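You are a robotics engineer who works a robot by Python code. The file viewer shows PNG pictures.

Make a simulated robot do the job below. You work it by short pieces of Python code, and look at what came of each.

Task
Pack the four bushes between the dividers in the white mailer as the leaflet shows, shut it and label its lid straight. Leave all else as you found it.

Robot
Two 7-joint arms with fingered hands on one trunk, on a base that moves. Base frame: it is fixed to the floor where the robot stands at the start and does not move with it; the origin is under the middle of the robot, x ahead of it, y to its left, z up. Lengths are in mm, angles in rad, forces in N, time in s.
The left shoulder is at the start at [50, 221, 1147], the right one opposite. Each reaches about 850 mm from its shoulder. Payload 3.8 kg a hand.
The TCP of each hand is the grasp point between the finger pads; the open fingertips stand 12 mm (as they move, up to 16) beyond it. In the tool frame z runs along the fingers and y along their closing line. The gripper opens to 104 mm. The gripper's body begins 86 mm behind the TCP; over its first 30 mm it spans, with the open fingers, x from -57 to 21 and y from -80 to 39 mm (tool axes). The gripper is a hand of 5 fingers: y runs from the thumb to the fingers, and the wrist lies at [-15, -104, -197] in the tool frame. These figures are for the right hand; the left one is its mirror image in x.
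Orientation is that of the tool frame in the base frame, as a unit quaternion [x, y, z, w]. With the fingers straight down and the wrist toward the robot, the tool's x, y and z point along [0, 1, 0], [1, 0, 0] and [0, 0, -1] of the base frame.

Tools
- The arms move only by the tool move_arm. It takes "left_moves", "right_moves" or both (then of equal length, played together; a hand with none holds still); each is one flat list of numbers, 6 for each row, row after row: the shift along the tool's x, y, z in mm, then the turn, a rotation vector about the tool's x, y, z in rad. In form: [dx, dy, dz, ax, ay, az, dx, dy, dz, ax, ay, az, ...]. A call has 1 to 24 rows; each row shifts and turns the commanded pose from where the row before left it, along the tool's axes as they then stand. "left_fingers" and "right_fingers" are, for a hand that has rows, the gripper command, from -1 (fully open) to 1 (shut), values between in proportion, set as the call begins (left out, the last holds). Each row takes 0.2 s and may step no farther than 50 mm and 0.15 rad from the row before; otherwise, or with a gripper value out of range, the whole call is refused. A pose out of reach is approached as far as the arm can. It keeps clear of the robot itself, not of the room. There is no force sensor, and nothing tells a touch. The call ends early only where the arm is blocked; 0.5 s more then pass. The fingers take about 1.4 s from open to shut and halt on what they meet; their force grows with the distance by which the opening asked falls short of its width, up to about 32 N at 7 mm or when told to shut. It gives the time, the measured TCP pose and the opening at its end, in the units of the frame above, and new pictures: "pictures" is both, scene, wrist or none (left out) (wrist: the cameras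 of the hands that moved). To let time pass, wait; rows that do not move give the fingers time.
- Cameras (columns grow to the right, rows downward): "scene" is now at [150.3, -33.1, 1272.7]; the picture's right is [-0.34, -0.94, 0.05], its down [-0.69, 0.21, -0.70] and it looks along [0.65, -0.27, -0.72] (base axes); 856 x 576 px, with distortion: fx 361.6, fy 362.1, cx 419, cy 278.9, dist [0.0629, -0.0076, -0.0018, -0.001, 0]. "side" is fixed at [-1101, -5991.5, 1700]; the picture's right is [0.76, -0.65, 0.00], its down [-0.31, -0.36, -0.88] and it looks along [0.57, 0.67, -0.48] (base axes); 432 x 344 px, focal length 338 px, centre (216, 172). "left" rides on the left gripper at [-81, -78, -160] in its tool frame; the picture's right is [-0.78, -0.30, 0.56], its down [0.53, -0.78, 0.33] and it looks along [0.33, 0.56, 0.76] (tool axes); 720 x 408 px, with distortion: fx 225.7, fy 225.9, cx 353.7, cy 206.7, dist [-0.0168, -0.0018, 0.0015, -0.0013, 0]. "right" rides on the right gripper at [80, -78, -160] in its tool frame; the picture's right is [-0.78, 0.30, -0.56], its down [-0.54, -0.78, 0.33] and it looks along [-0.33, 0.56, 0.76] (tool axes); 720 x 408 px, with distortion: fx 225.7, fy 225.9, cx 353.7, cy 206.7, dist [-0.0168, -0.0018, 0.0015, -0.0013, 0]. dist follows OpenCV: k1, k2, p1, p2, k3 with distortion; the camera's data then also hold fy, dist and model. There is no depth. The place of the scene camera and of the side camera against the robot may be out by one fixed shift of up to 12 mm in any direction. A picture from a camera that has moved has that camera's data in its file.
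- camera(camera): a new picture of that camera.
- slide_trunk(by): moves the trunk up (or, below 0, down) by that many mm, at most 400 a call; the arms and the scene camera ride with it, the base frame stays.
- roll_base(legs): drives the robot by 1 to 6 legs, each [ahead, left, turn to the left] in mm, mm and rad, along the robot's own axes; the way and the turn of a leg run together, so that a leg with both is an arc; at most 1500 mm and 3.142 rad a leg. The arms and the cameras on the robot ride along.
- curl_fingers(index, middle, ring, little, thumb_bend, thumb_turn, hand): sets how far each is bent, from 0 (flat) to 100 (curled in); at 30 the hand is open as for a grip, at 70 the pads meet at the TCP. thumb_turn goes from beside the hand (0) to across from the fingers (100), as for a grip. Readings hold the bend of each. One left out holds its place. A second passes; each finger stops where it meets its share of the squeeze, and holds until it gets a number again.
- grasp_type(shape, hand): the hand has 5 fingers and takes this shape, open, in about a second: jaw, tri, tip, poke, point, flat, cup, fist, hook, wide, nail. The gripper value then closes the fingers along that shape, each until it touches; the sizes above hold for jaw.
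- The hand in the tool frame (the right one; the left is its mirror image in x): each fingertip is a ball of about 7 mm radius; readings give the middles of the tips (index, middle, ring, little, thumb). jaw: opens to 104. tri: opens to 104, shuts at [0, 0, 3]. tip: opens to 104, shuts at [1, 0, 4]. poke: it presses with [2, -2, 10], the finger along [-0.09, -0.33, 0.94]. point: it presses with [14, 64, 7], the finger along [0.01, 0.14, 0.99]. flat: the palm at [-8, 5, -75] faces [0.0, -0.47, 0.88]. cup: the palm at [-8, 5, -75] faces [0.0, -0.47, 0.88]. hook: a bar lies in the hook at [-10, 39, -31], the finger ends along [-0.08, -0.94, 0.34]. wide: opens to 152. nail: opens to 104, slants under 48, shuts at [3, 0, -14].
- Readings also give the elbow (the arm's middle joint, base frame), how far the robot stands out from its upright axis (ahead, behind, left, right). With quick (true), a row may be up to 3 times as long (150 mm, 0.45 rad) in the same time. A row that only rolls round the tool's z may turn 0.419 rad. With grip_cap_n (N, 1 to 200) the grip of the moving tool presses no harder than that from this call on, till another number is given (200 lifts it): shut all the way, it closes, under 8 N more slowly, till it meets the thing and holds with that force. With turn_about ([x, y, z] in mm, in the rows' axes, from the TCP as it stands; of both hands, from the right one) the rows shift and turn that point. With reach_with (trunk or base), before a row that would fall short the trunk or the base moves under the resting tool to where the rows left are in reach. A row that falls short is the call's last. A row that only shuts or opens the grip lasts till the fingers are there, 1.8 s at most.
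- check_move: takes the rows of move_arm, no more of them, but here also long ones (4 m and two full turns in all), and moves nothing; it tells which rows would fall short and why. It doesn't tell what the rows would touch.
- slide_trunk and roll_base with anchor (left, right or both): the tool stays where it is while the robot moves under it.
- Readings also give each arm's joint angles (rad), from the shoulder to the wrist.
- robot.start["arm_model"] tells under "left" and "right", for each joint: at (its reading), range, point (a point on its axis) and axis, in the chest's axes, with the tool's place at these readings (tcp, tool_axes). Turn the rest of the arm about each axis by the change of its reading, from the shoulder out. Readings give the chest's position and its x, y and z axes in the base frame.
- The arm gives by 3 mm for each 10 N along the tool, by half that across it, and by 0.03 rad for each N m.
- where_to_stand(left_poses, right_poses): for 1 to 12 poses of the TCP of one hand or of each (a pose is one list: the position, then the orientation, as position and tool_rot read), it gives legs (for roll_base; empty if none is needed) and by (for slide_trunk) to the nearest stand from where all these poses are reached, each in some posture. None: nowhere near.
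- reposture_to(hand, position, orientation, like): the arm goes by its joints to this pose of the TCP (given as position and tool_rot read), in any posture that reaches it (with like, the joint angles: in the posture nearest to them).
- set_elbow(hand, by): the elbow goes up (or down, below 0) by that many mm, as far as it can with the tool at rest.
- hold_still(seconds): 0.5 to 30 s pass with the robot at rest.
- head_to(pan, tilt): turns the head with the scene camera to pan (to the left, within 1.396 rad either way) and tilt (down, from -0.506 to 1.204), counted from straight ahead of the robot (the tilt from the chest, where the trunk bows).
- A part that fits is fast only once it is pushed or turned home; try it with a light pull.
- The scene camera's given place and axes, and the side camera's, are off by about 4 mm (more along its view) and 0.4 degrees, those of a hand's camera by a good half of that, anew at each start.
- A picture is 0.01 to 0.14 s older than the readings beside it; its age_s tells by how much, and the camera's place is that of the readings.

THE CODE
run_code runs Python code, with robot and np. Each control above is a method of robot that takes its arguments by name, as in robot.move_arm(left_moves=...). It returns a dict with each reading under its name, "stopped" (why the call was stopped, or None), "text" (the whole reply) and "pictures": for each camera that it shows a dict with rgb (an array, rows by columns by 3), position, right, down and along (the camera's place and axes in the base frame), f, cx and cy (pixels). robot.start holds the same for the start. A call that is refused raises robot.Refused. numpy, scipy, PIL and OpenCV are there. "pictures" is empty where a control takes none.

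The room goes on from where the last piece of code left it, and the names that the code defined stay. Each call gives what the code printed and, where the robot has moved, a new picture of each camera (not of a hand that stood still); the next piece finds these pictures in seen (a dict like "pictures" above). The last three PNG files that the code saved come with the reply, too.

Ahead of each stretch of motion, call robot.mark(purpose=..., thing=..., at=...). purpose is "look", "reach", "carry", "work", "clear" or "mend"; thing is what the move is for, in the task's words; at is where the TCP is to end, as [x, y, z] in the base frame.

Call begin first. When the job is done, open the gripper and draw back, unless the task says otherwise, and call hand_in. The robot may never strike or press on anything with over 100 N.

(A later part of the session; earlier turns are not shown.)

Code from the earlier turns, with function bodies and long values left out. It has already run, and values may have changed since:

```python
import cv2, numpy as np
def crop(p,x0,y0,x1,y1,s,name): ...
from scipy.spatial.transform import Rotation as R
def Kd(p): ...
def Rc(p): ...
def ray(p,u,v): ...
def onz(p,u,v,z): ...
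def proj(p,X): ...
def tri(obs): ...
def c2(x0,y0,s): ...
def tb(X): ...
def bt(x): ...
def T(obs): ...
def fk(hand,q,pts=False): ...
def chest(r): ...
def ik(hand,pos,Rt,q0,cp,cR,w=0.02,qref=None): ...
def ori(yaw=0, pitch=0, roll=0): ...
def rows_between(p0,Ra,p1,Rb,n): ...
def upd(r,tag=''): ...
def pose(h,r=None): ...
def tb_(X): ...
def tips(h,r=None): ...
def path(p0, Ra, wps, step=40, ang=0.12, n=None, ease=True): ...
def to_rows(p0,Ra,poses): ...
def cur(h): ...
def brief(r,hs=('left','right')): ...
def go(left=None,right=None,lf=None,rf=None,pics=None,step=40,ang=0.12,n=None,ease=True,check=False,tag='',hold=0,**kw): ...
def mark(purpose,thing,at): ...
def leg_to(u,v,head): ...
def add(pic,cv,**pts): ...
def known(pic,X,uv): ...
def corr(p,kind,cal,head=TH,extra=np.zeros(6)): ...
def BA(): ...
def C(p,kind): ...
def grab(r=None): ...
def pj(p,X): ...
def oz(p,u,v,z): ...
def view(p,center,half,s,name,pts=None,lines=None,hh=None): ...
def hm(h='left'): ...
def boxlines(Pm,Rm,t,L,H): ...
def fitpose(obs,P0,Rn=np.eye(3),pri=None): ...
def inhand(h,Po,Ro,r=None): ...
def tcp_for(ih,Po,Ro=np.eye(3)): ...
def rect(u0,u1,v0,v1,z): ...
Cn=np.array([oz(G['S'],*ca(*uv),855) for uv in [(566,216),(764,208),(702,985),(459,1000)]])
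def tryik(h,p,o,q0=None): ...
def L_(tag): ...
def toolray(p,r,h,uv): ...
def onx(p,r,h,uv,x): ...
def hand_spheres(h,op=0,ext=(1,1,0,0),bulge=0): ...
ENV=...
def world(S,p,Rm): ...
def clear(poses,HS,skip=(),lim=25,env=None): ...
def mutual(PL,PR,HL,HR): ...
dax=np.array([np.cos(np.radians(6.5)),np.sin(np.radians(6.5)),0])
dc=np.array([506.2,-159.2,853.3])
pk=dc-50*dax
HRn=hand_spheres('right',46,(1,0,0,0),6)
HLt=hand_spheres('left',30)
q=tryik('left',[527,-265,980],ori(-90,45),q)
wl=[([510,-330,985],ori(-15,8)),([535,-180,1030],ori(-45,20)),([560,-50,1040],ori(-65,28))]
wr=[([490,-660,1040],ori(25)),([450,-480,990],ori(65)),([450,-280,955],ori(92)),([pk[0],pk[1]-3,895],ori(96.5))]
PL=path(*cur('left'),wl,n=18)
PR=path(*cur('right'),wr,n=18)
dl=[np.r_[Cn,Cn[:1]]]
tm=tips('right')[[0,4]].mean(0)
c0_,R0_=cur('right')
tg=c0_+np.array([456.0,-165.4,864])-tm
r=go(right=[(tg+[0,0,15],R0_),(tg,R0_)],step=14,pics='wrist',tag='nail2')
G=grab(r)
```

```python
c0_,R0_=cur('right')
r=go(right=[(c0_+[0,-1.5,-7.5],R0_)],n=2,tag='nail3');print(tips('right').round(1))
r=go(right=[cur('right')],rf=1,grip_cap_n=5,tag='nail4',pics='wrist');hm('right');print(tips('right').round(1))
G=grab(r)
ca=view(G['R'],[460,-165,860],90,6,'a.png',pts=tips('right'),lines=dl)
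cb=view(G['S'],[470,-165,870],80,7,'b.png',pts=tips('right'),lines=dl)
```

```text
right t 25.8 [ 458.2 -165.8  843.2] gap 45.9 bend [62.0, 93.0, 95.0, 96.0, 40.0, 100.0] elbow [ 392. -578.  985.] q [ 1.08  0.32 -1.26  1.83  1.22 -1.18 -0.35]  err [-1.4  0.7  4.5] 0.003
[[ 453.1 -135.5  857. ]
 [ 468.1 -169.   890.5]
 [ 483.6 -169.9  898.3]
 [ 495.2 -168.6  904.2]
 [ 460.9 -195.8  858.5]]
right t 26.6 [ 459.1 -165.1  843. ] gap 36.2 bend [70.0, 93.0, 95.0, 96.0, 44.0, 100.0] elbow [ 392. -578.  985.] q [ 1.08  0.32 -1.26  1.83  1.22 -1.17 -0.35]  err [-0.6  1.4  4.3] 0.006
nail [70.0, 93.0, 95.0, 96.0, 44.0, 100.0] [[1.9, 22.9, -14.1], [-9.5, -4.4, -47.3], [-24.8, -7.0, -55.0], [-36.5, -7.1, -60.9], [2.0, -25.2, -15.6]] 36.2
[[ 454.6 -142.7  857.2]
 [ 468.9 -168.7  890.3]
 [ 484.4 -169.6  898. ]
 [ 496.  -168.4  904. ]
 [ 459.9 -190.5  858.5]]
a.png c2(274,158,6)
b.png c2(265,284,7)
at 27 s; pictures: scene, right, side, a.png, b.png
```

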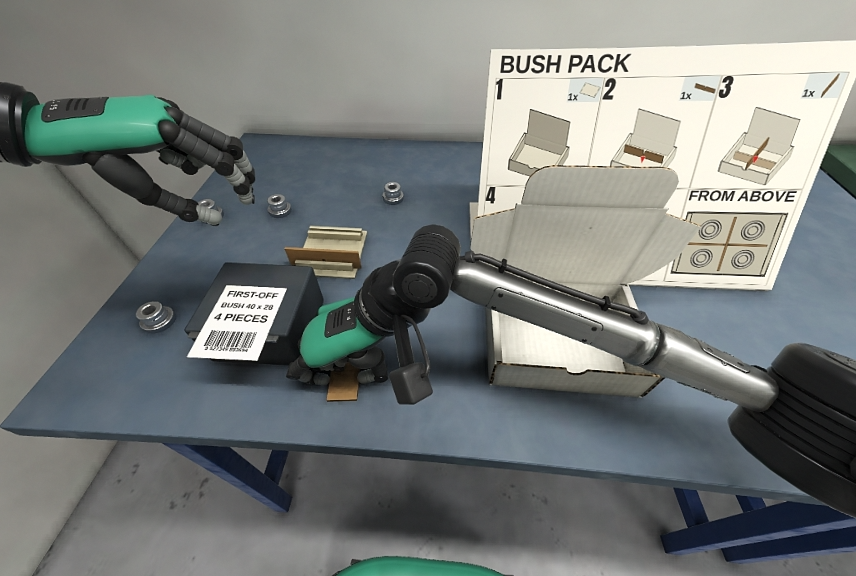

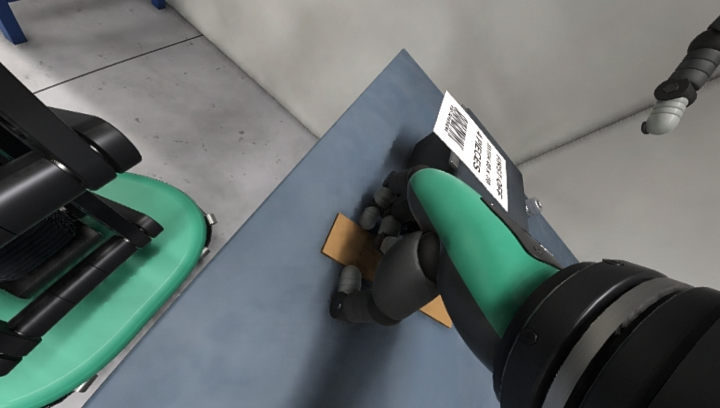

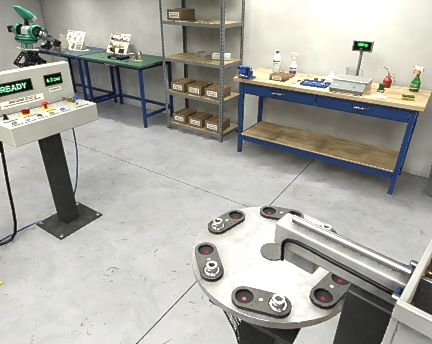

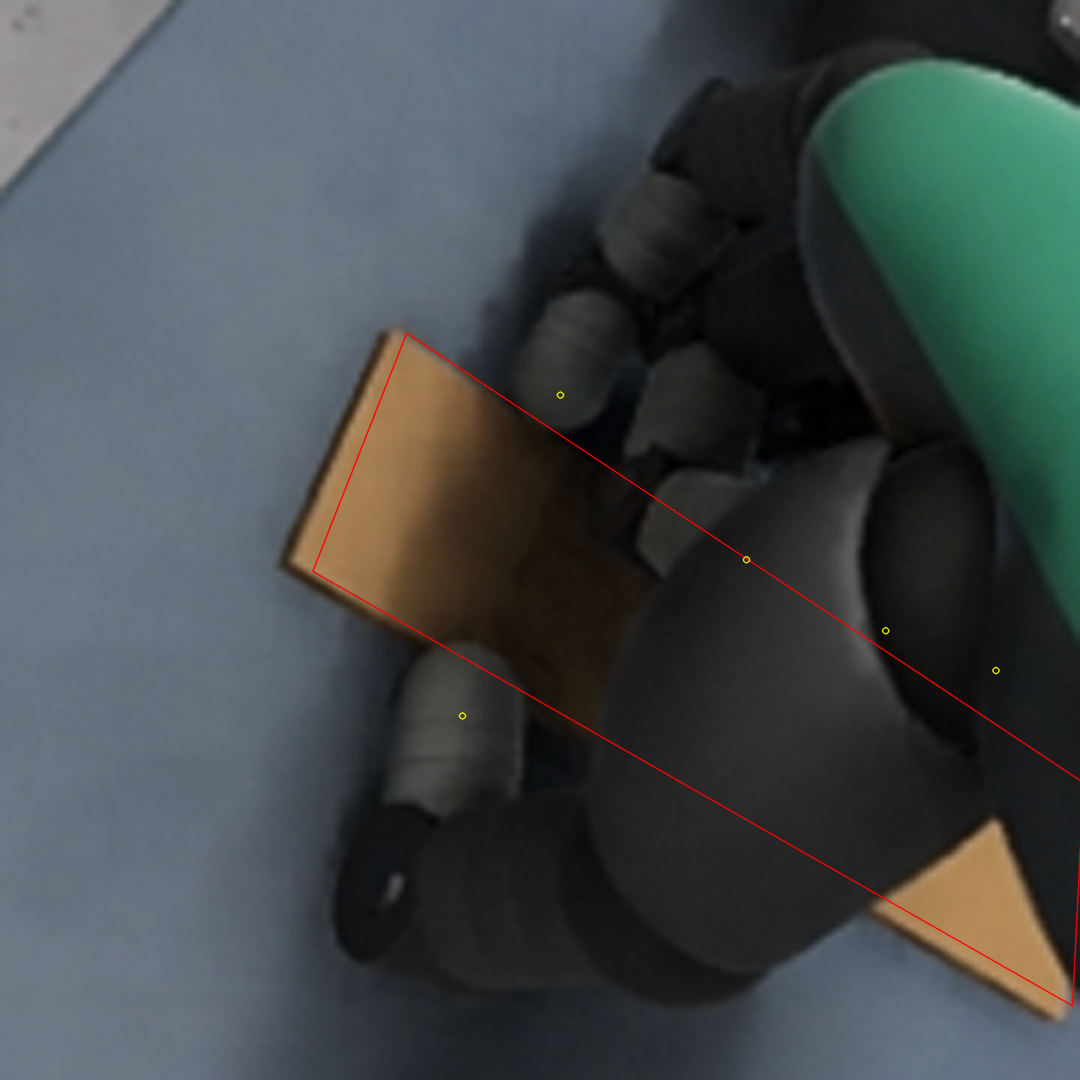

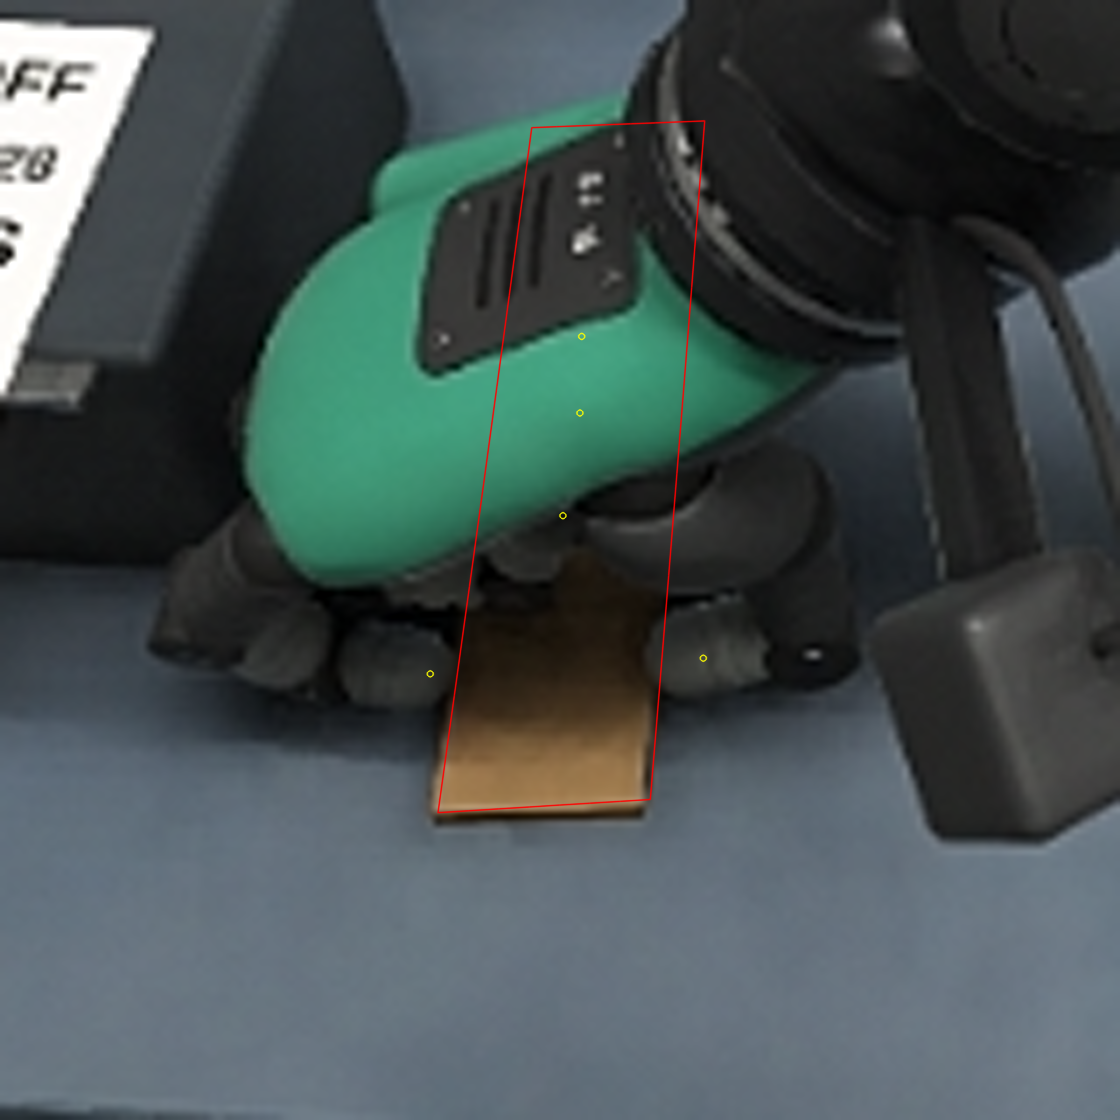

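```python
c0_,R0_=cur('right')
r=go(right=[(c0_+[0,0,32],R0_)],n=4,ease=False,tag='nail5',pics='wrist');hm('right');print(tips('right').round(1))
G=grab(r)
ca=view(G['R'],[480,-165,885],110,5,'a.png',pts=tips('right'))
cb=view(G['S'],[470,-165,880],80,7,'b.png',pts=tips('right'))
cc=view(G['L'],[500,-165,890],90,6,'c.png',pts=tips('right'))
```

```text
right t 27.9 [ 458.7 -166.   873. ] gap 30.4 bend [70.0, 99.0, 100.0, 100.0, 50.0, 100.0] elbow [ 398. -577.  998.] q [ 1.12  0.32 -1.23  1.86  1.25 -1.22 -0.32]  err [-0.9  0.6  2.3] 0.000
nail [70.0, 99.0, 100.0, 100.0, 50.0, 100.0] [[1.6, 22.0, -13.9], [-8.6, -3.1, -56.0], [-25.3, -6.2, -62.6], [-36.2, -6.6, -67.9], [1.9, -24.0, -15.2]] 30.4
[[ 454.6 -144.3  886.9]
 [ 467.6 -168.1  929. ]
 [ 484.6 -169.3  935.6]
 [ 495.4 -168.4  940.9]
 [ 459.5 -190.   888.2]]
a.png c2(267,151,5)
b.png c2(263,280,7)
c.png c2(403,146,6)
at 28 s; pictures: scene, right, side, a.png, b.png, c.png
```

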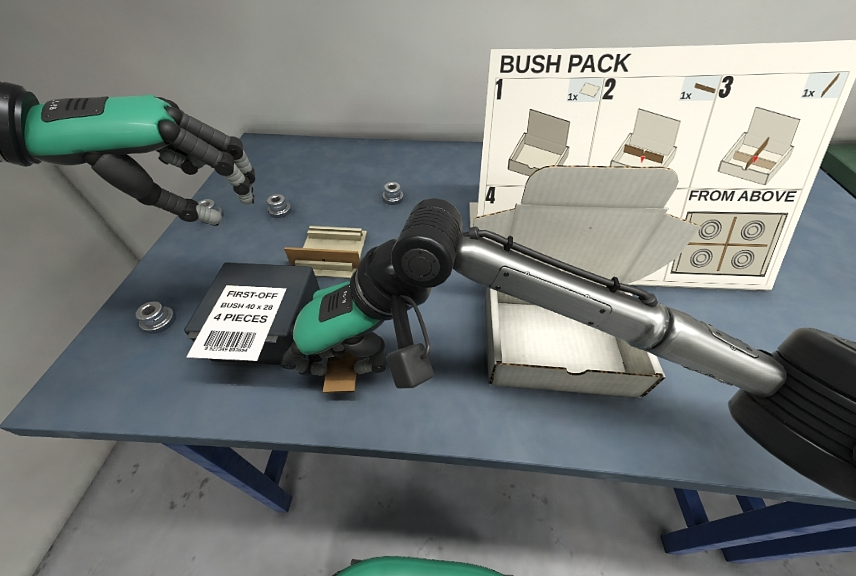

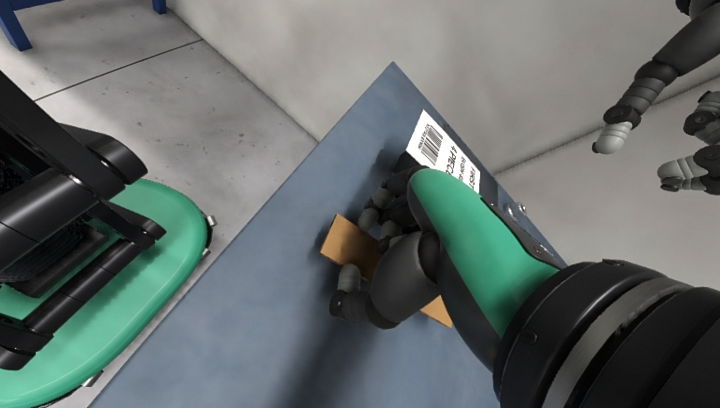

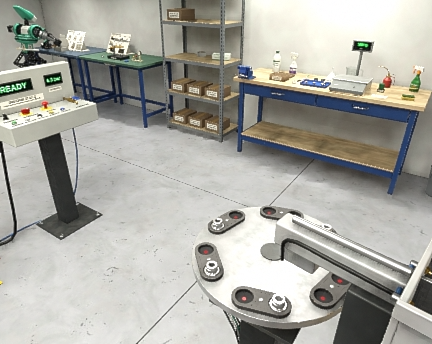

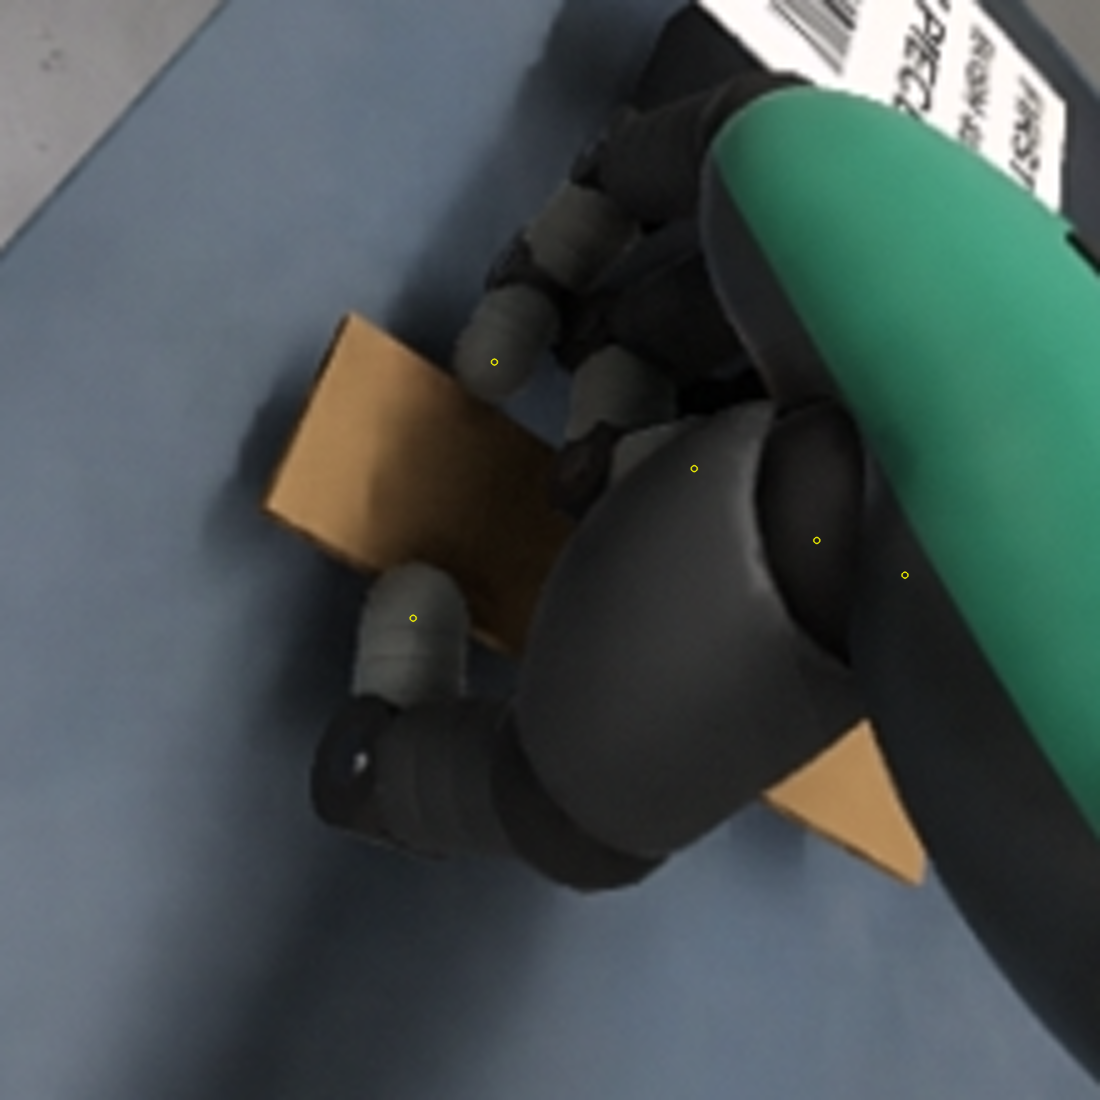

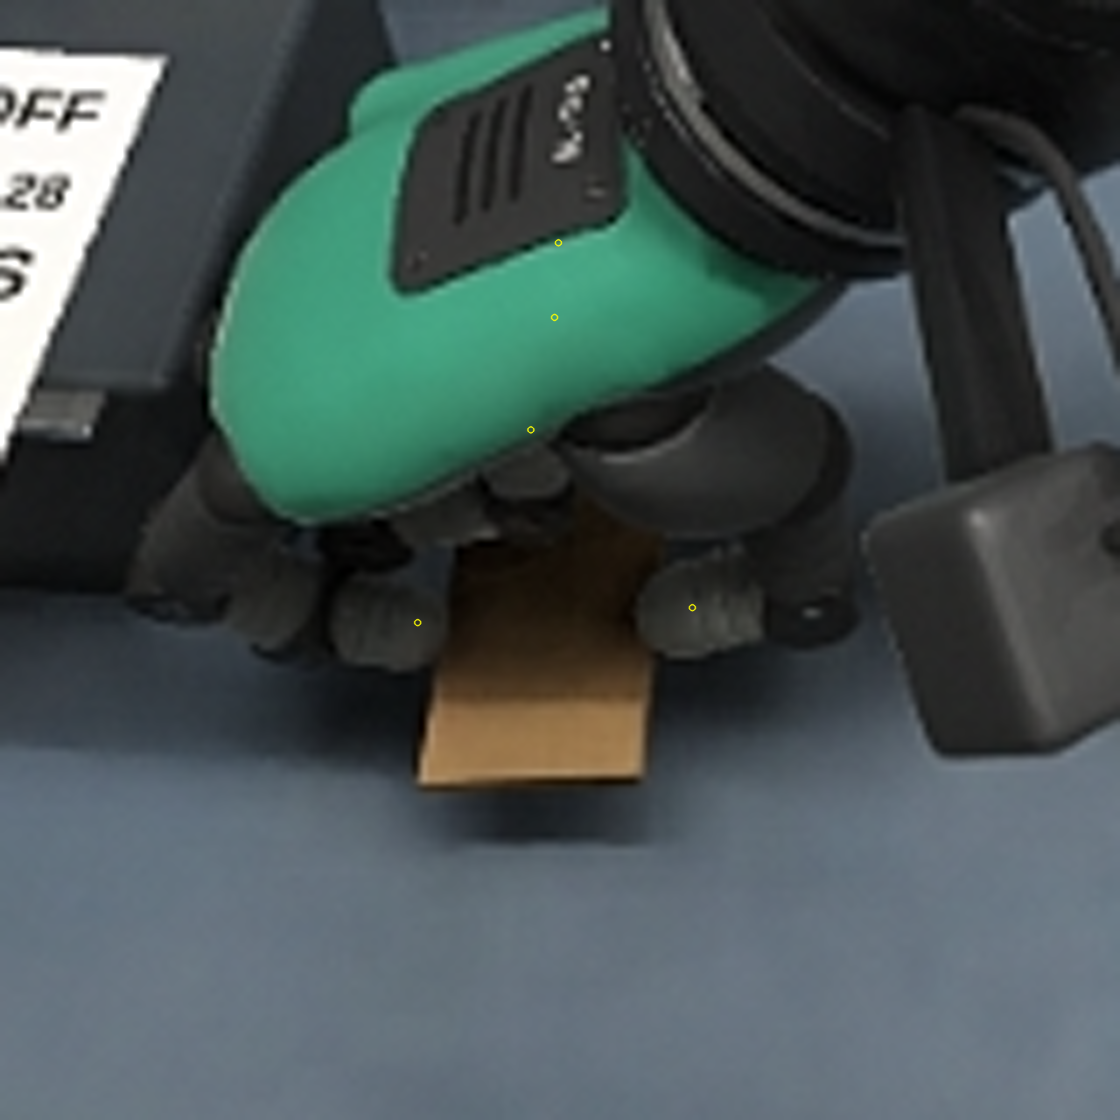

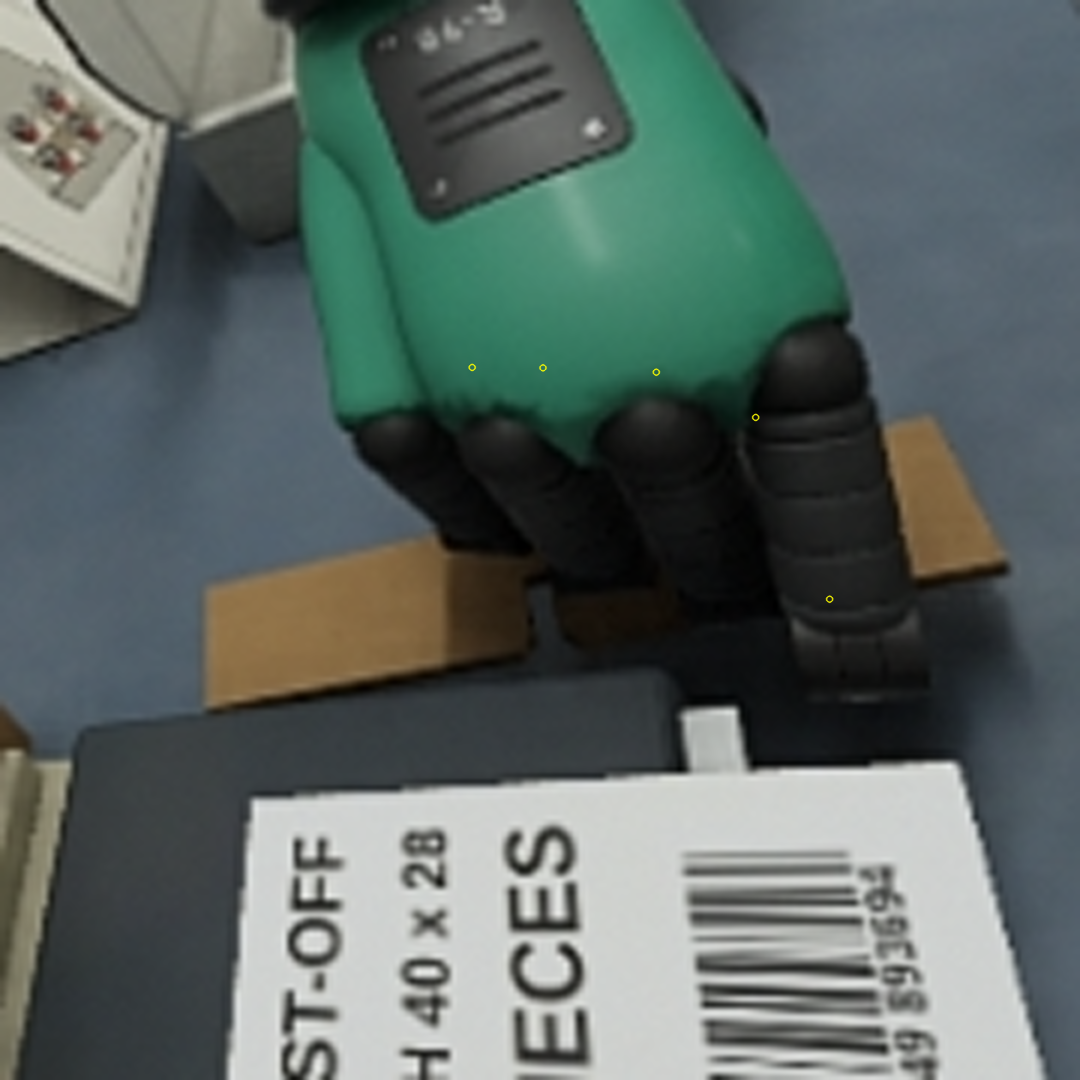

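```python
mark('mend','long divider',[448,-268,952])
RH=ori(98,45);pH=np.array([448,-268,952.])
# provisional grip frame of the left hand
def left_on_plate(Pd,Rd,s,depth=11):
    z=-Rd[:,2];x=Rd[:,1]*np.sign(Rd[:,1]@np.array([1,0,0]));y=np.cross(z,x)
    return Pd+Rd[:,2]*(36-depth)+x*s,np.array([x,y,z]).T
Rd=np.array([RH[:,2],-RH[:,0],RH[:,1]]).T;print(np.linalg.det(Rd))
Pd=pH+RH@np.array([-48,-19,-11])
pL,RL=left_on_plate(Pd,Rd,27);print(pL,RL.round(2))
pre=pL-RL[:,2]*60
wr=[([457,-190,900],ori(97,8)),(pH,RH)];wl=[([545,-110,1035],ori(-74,37)),(pre,RL)]
HRn2=hand_spheres('right',32,(1,0,0,0),14)
PL=path(*cur('left'),wl,n=14);PR=path(*cur('right'),wr,n=14)
print(clear(PL,HLt),clear(PR,HRn2),mutual(PL,PR,HLt,HRn2),mutual([(pL,RL)],[(pH,RH)],HLt,HRn2))
go(left=wl,right=wr,check=True)
r=go(left=wl,right=wr,n=14,pics='both',tag='hand1');hm('right')
G=grab(r)
ca=view(G['R'],Pd,110,5,'a.png',lines=boxlines(Pd,Rd,3.5,147,36))
cb=view(G['S'],Pd,90,7,'b.png',lines=boxlines(Pd,Rd,3.5,147,36))
cc=view(G['L'],Pd,110,5,'c.png',lines=boxlines(Pd,Rd,3.5,147,36))
```

```text
-1.0
[ 522.76215637 -261.06314376  964.02081528] [[ 0.99  0.1   0.1 ]
 [ 0.14 -0.7  -0.7 ]
 [-0.    0.71 -0.71]]
{} {'table': (17.0, 'th', 0), 'disp': (24.4, 'f0', 0)} (32.8, 'f0', 'f3', 13) (10.5, 'f0', 'f3', 0)
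8 rows; every row is in reach
left fingertips at the last pose, as now bent (base frame): [[558.0, -89.0, 1019.0], [574.0, -81.0, 1020.0], [563.0, -18.0, 1041.0], [572.0, -8.0, 1045.0], [553.0, -56.0, 988.0]]
right fingertips at the last pose, as now bent (base frame): [[500.0, -129.0, 979.0], [530.0, -168.0, 991.0], [547.0, -169.0, 993.0], [560.0, -167.0, 997.0], [514.0, -160.0, 947.0]]
left t 31.3 [ 518.8 -220.9 1006.5] gap 29.6 bend [59.0, 59.0, 95.0, 96.0, 59.0, 100.0] elbow [ 251.  204. 1098.] q [ 1.12  1.29 -1.15  2.1   2.77 -0.65 -1.48]  err [ 2.  -1.8  0.1] 0.005
right t 31.3 [ 449.6 -267.4  953.2] gap 30.4 bend [70.0, 100.0, 100.0, 100.0, 50.0, 100.0] elbow [ 263. -703.  953.] q [ 0.54  0.78 -0.65  2.1   2.07 -0.94 -1.13]  err [1.6 0.6 1.2] 0.003
nail [70.0, 100.0, 100.0, 100.0, 50.0, 100.0] [[1.6, 22.0, -13.9], [-9.1, -3.0, -56.8], [-25.3, -5.0, -63.4], [-37.0, -6.1, -70.0], [1.9, -24.0, -15.2]] 30.4
a.png c2(283,186,5)
b.png c2(353,224,7)
c.png c2(310,140,5)
at 31 s; pictures: scene, right, left, side, a.png, b.png, c.png
```

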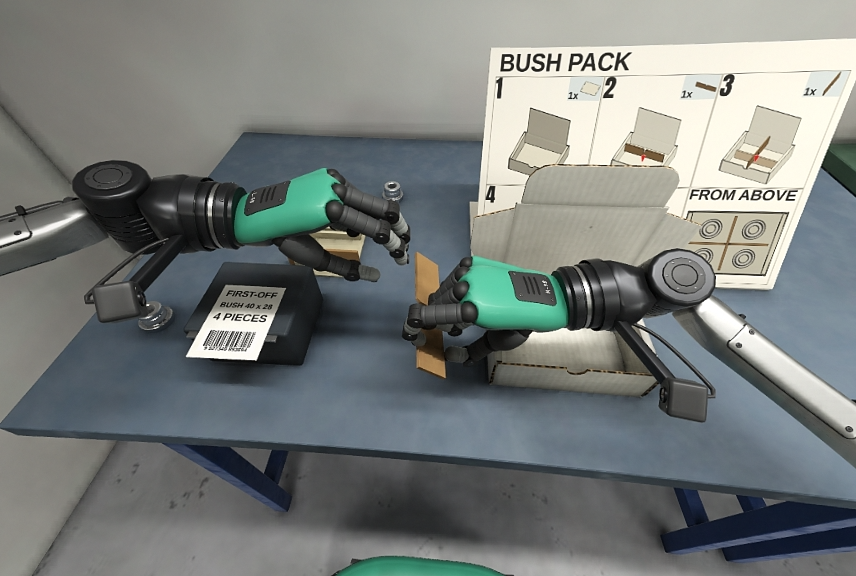

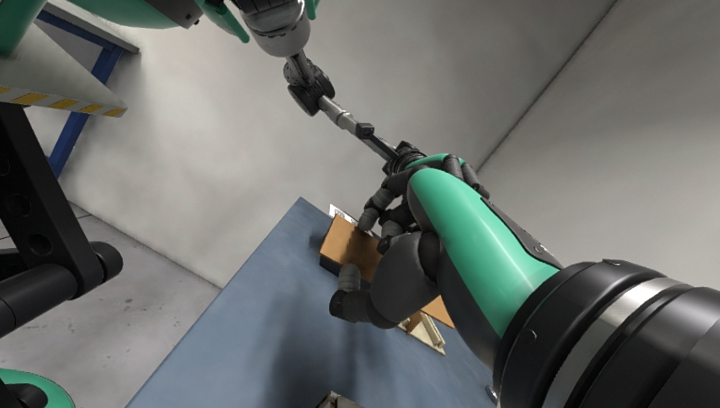

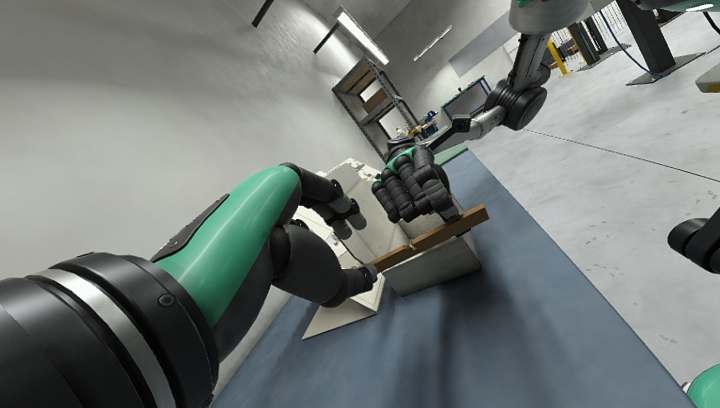

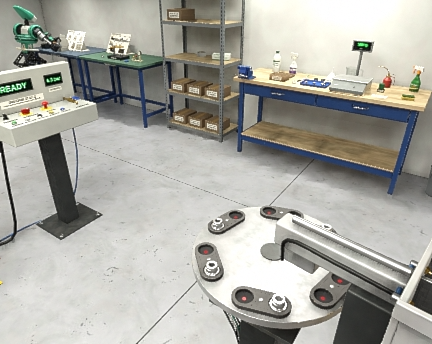

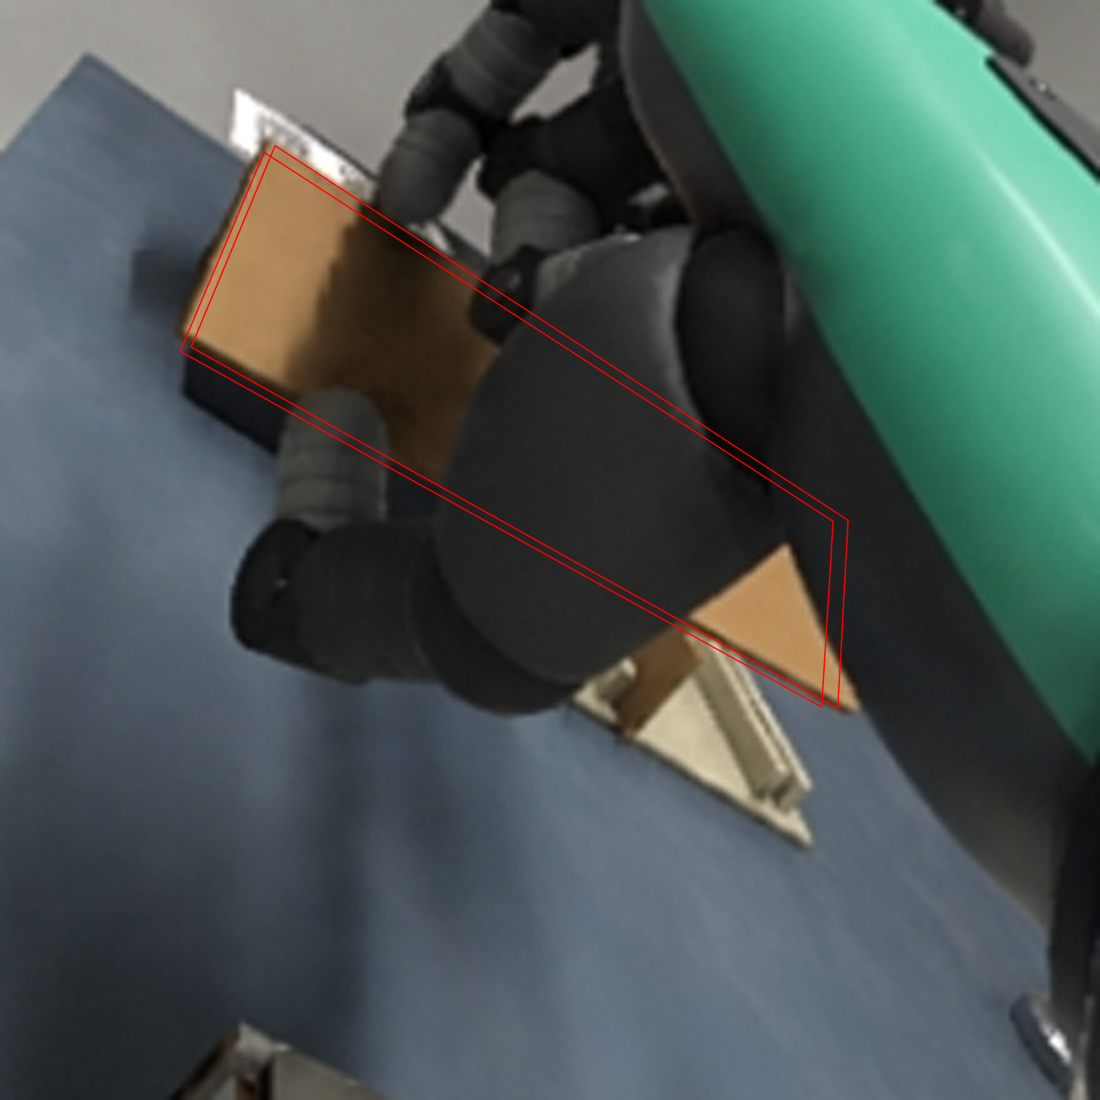

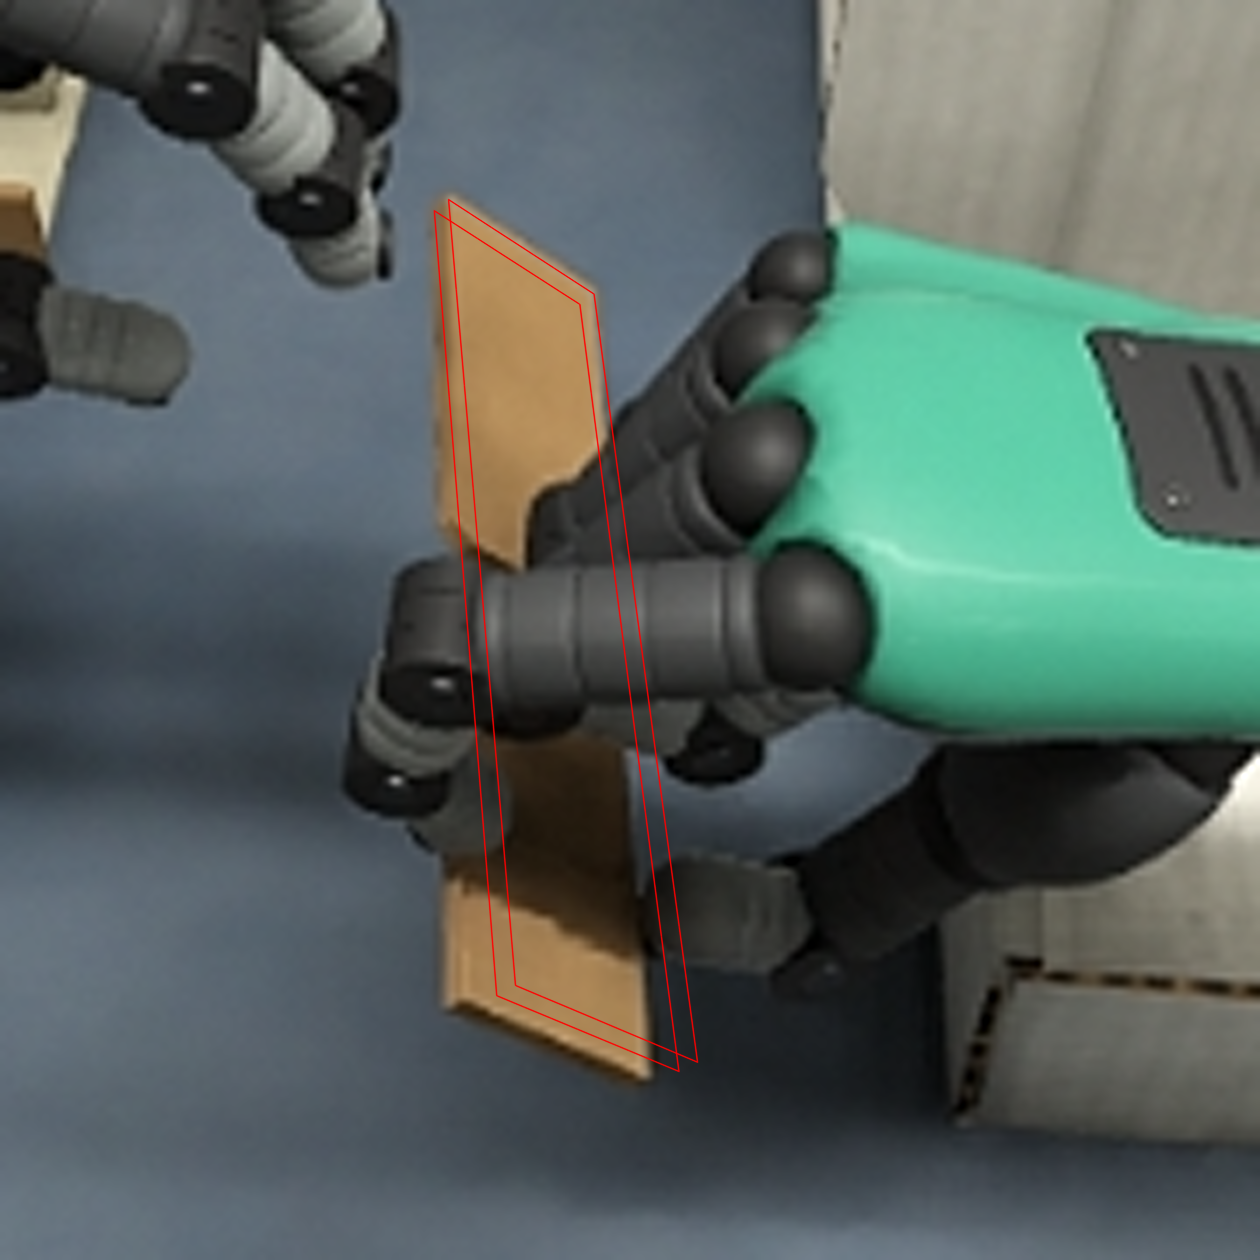

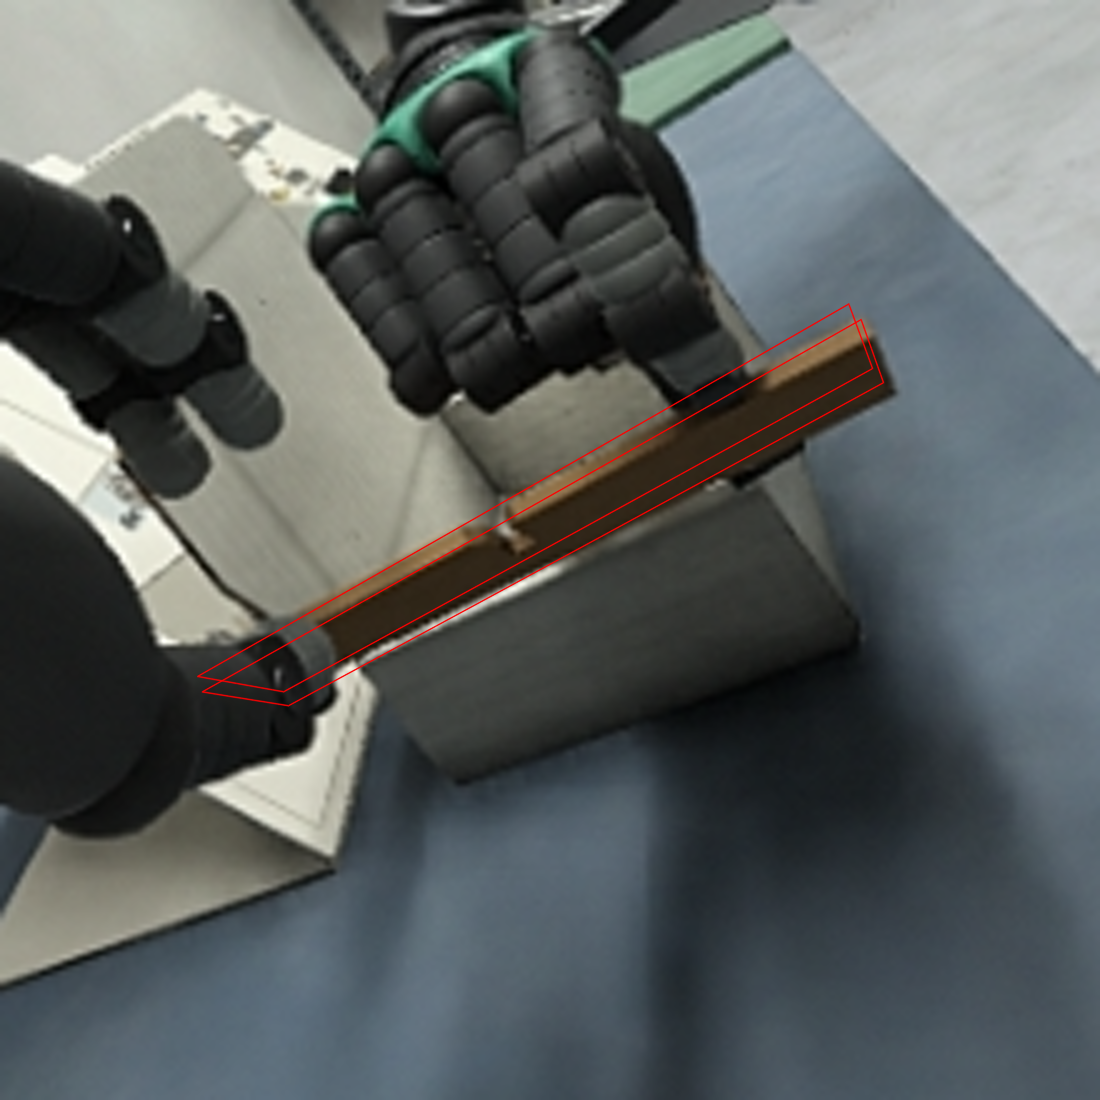

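```python
t_,L_,H_=3.5,147,36
Rd0=np.array([-RH[:,2],-RH[:,0],RH[:,1]]).T
h_=t_/2;l_=L_/2
obs=[(G['S'],(h_,l_,H_),cb(450,195)),(G['S'],(h_,l_,0),cb(595,290)),(G['S'],(h_,-l_,0),cb(653,1068)),(G['S'],(h_,-l_,H_),cb(458,998)),(G['S'],(-h_,-l_,H_),cb(444,1009)),
(G['L'],(h_,-l_,H_),cc(866,318)),(G['L'],(-h_,-l_,H_),cc(873,337)),(G['L'],(-h_,-l_,0),cc(896,393)),(G['L'],(-h_,-5.8,H_),cc(521,518)),
(G['R'],(h_,-l_,H_),ca(273,143)),(G['R'],(h_,-l_,0),ca(186,330))]
Pd,Rd=fitpose(obs,Pd,Rd0)
pL,RL=left_on_plate(Pd,Rd,26,12);print(pL,RL.round(2),np.degrees(R.from_matrix(RL.T@cur('left')[1]).as_rotvec()))
print(mutual([(pL,RL)],[pose('right')],HLt,HRn2),clear([(pL,RL)],HLt,lim=50))
view(G['S'],Pd,90,7,'b.png',lines=boxlines(Pd,Rd,3.5,147,36))
view(G['L'],Pd,110,5,'c.png',lines=boxlines(Pd,Rd,3.5,147,36))
go(left=[(pL,RL)],check=True)
```

```text
fit [ 497.6 -279.8  947.1] rot deg [-1.4 -1.2 -2.5] res [-0.4 -0.3  0.3 -0.3  0.3  0.2  1.  -1.   0.4 -1.2 -0.4  0.6  0.6  0.2
  0.3  0.3  0.1  0.6 -1.3 -1.  -0.4 -0.6]
[ 521.5548862  -259.9759716   964.12119092] [[ 1.    0.05  0.08]
 [ 0.1  -0.69 -0.72]
 [ 0.02  0.73 -0.69]] [ 1.54528931  1.08717636 -2.5116559 ]
(8.1, 'f0', 'f3', 0) {'disp': (35.5, 'wrist', 0), 'label': (43.3, 'wrist', 0)}
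b.png c2(350,224,7)
c.png c2(311,141,5)
2 rows; every row is in reach
left fingertips at the last pose, as now bent (base frame): [[573.0, -127.0, 977.0], [589.0, -120.0, 978.0], [580.0, -55.0, 998.0], [590.0, -46.0, 1002.0], [570.0, -94.0, 946.0]]
at 31 s; pictures: scene, side, b.png, c.png
```

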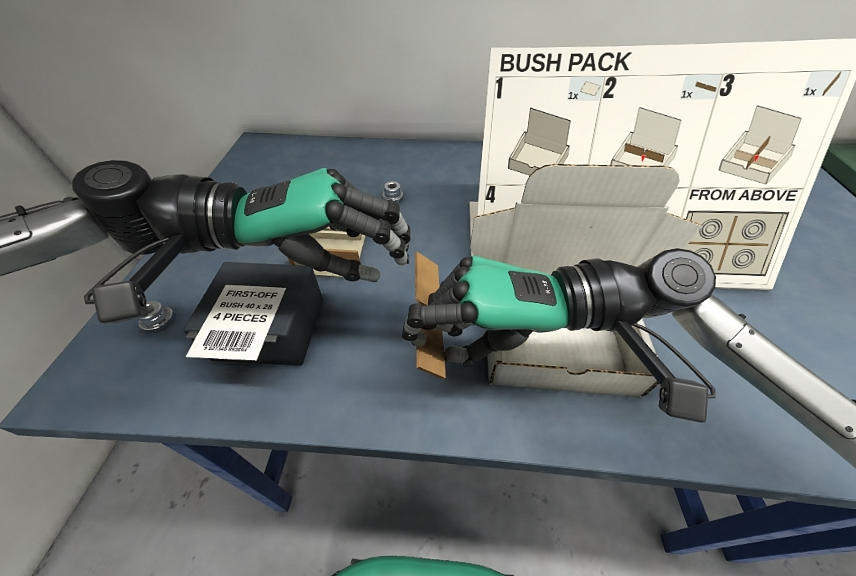

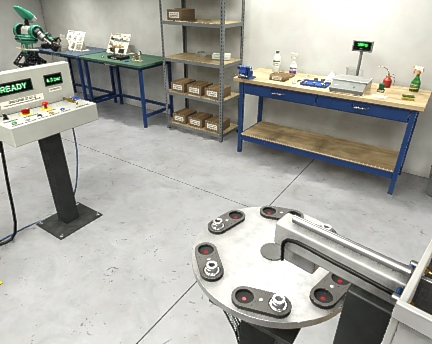

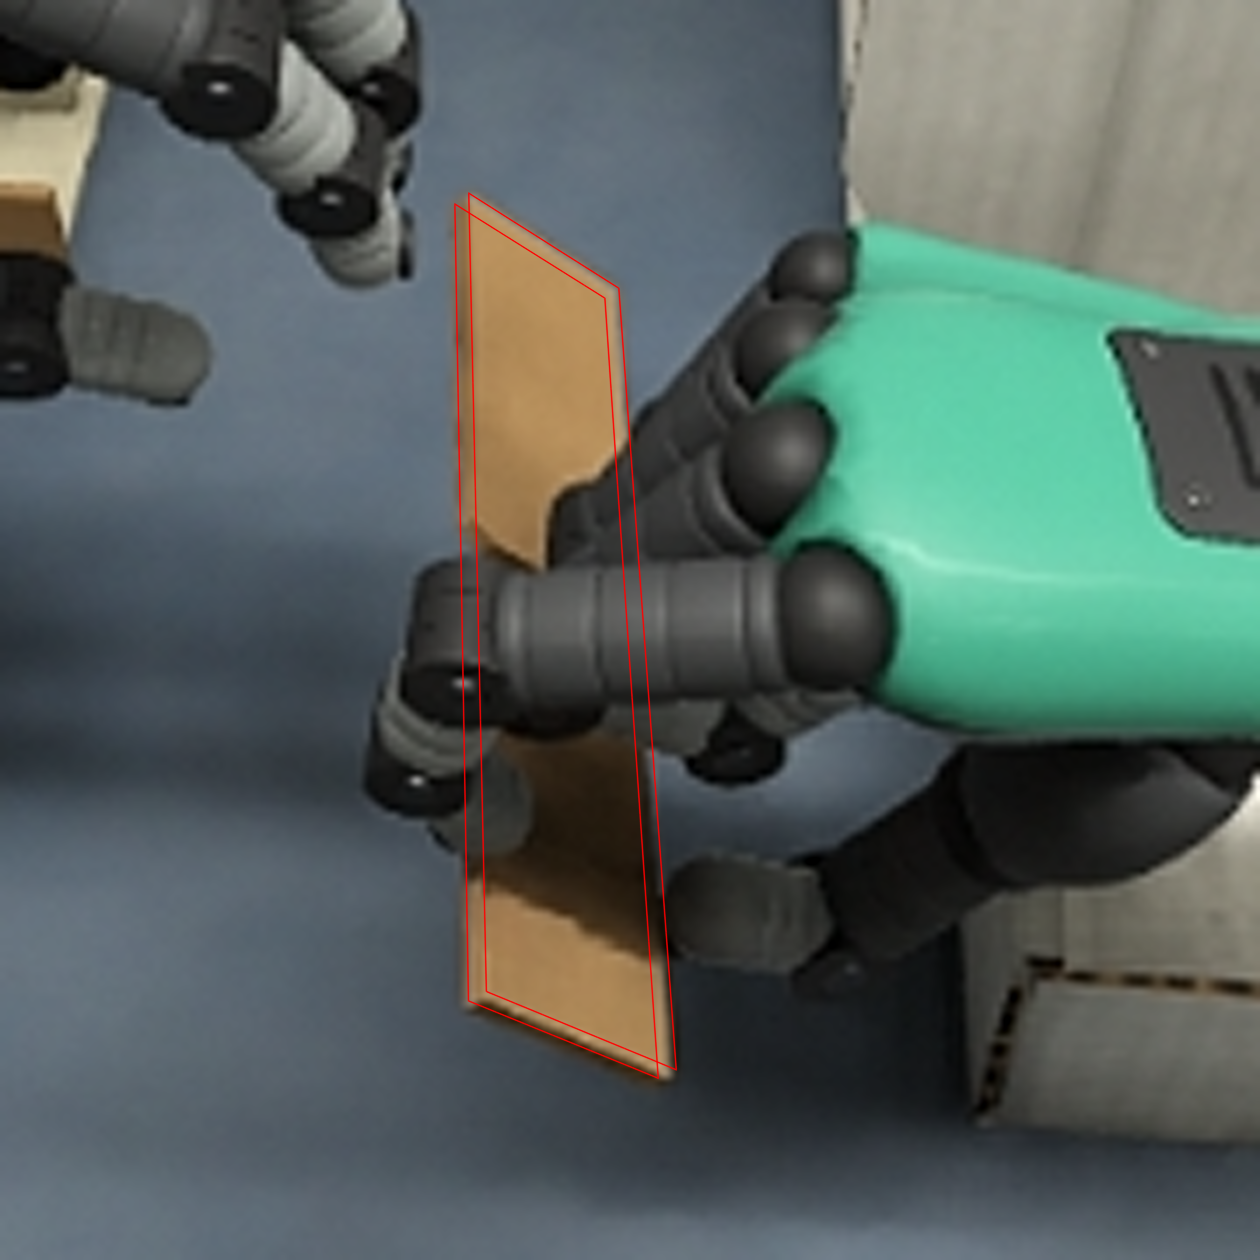

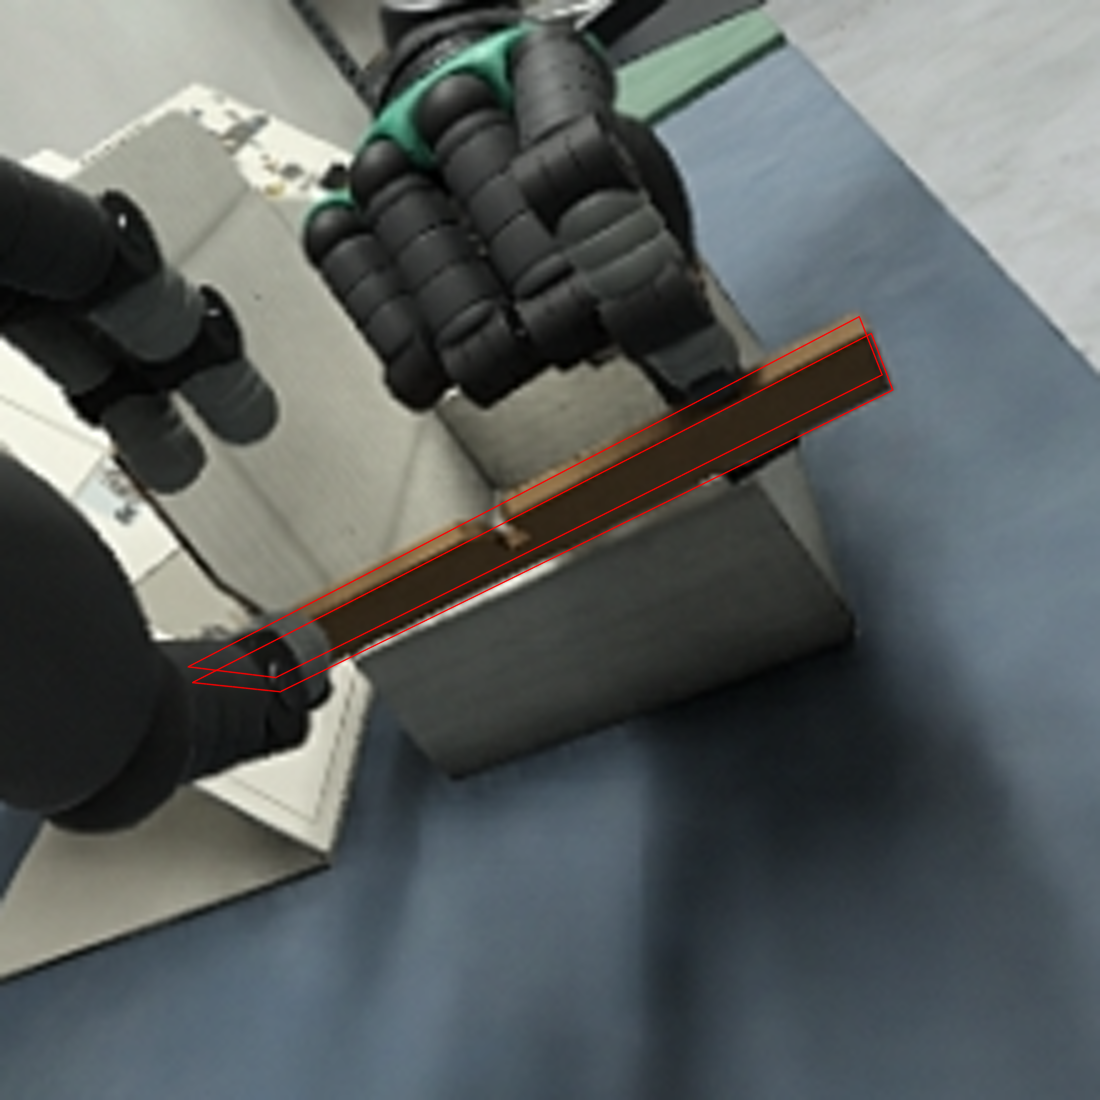

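```python
def err(h): return pose(h)[0]-cur(h)[0]
pL,RL=left_on_plate(Pd,Rd,30,12)
e=err('left')
r=go(left=[(pL-RL[:,2]*25-e,RL),(pL-e,RL)],step=16,tag='hand2')
p,Rm=pose('left');print('offset in tool',(Rm.T@(pL-p)).round(1))
r=go(left=[cur('left')],lf=1,grip_cap_n=6,tag='hand3',pics='wrist');hm('left');print(r['right_finger_gap'])
G=grab(r)
cb=view(G['S'],Pd,90,7,'b.png',lines=boxlines(Pd,Rd,3.5,147,36))
cc=view(G['L'],Pd,110,5,'c.png',lines=boxlines(Pd,Rd,3.5,147,36))
```

```text
left t 32.7 [ 526.4 -258.4  963.5] gap 29.6 bend [59.0, 59.0, 95.0, 96.0, 59.0, 100.0] elbow [ 273.  175. 1036.] q [ 0.86  1.08 -0.97  2.01  2.56 -0.67 -1.45]  err [ 2.8 -0.6 -0.6] 0.003
offset in tool [-0.9  1.3  0.3]
left t 34.5 [ 526.4 -258.2  963.7] gap 0.0 bend [68.0, 70.0, 96.0, 97.0, 70.0, 100.0] elbow [ 273.  175. 1036.] q [ 0.86  1.08 -0.97  2.01  2.56 -0.67 -1.45]  err [ 2.8 -0.4 -0.4] 0.004
tri [68.0, 70.0, 96.0, 97.0, 70.0, 100.0] [[-9.0, 6.9, 4.2], [8.8, 8.2, 4.0], [25.4, -7.9, -57.4], [35.3, -8.1, -63.1], [0.8, -7.6, 2.5]] 0.0
30.8
b.png c2(350,224,7)
c.png c2(287,125,5)
at 34 s; pictures: scene, left, side, b.png, c.png
```

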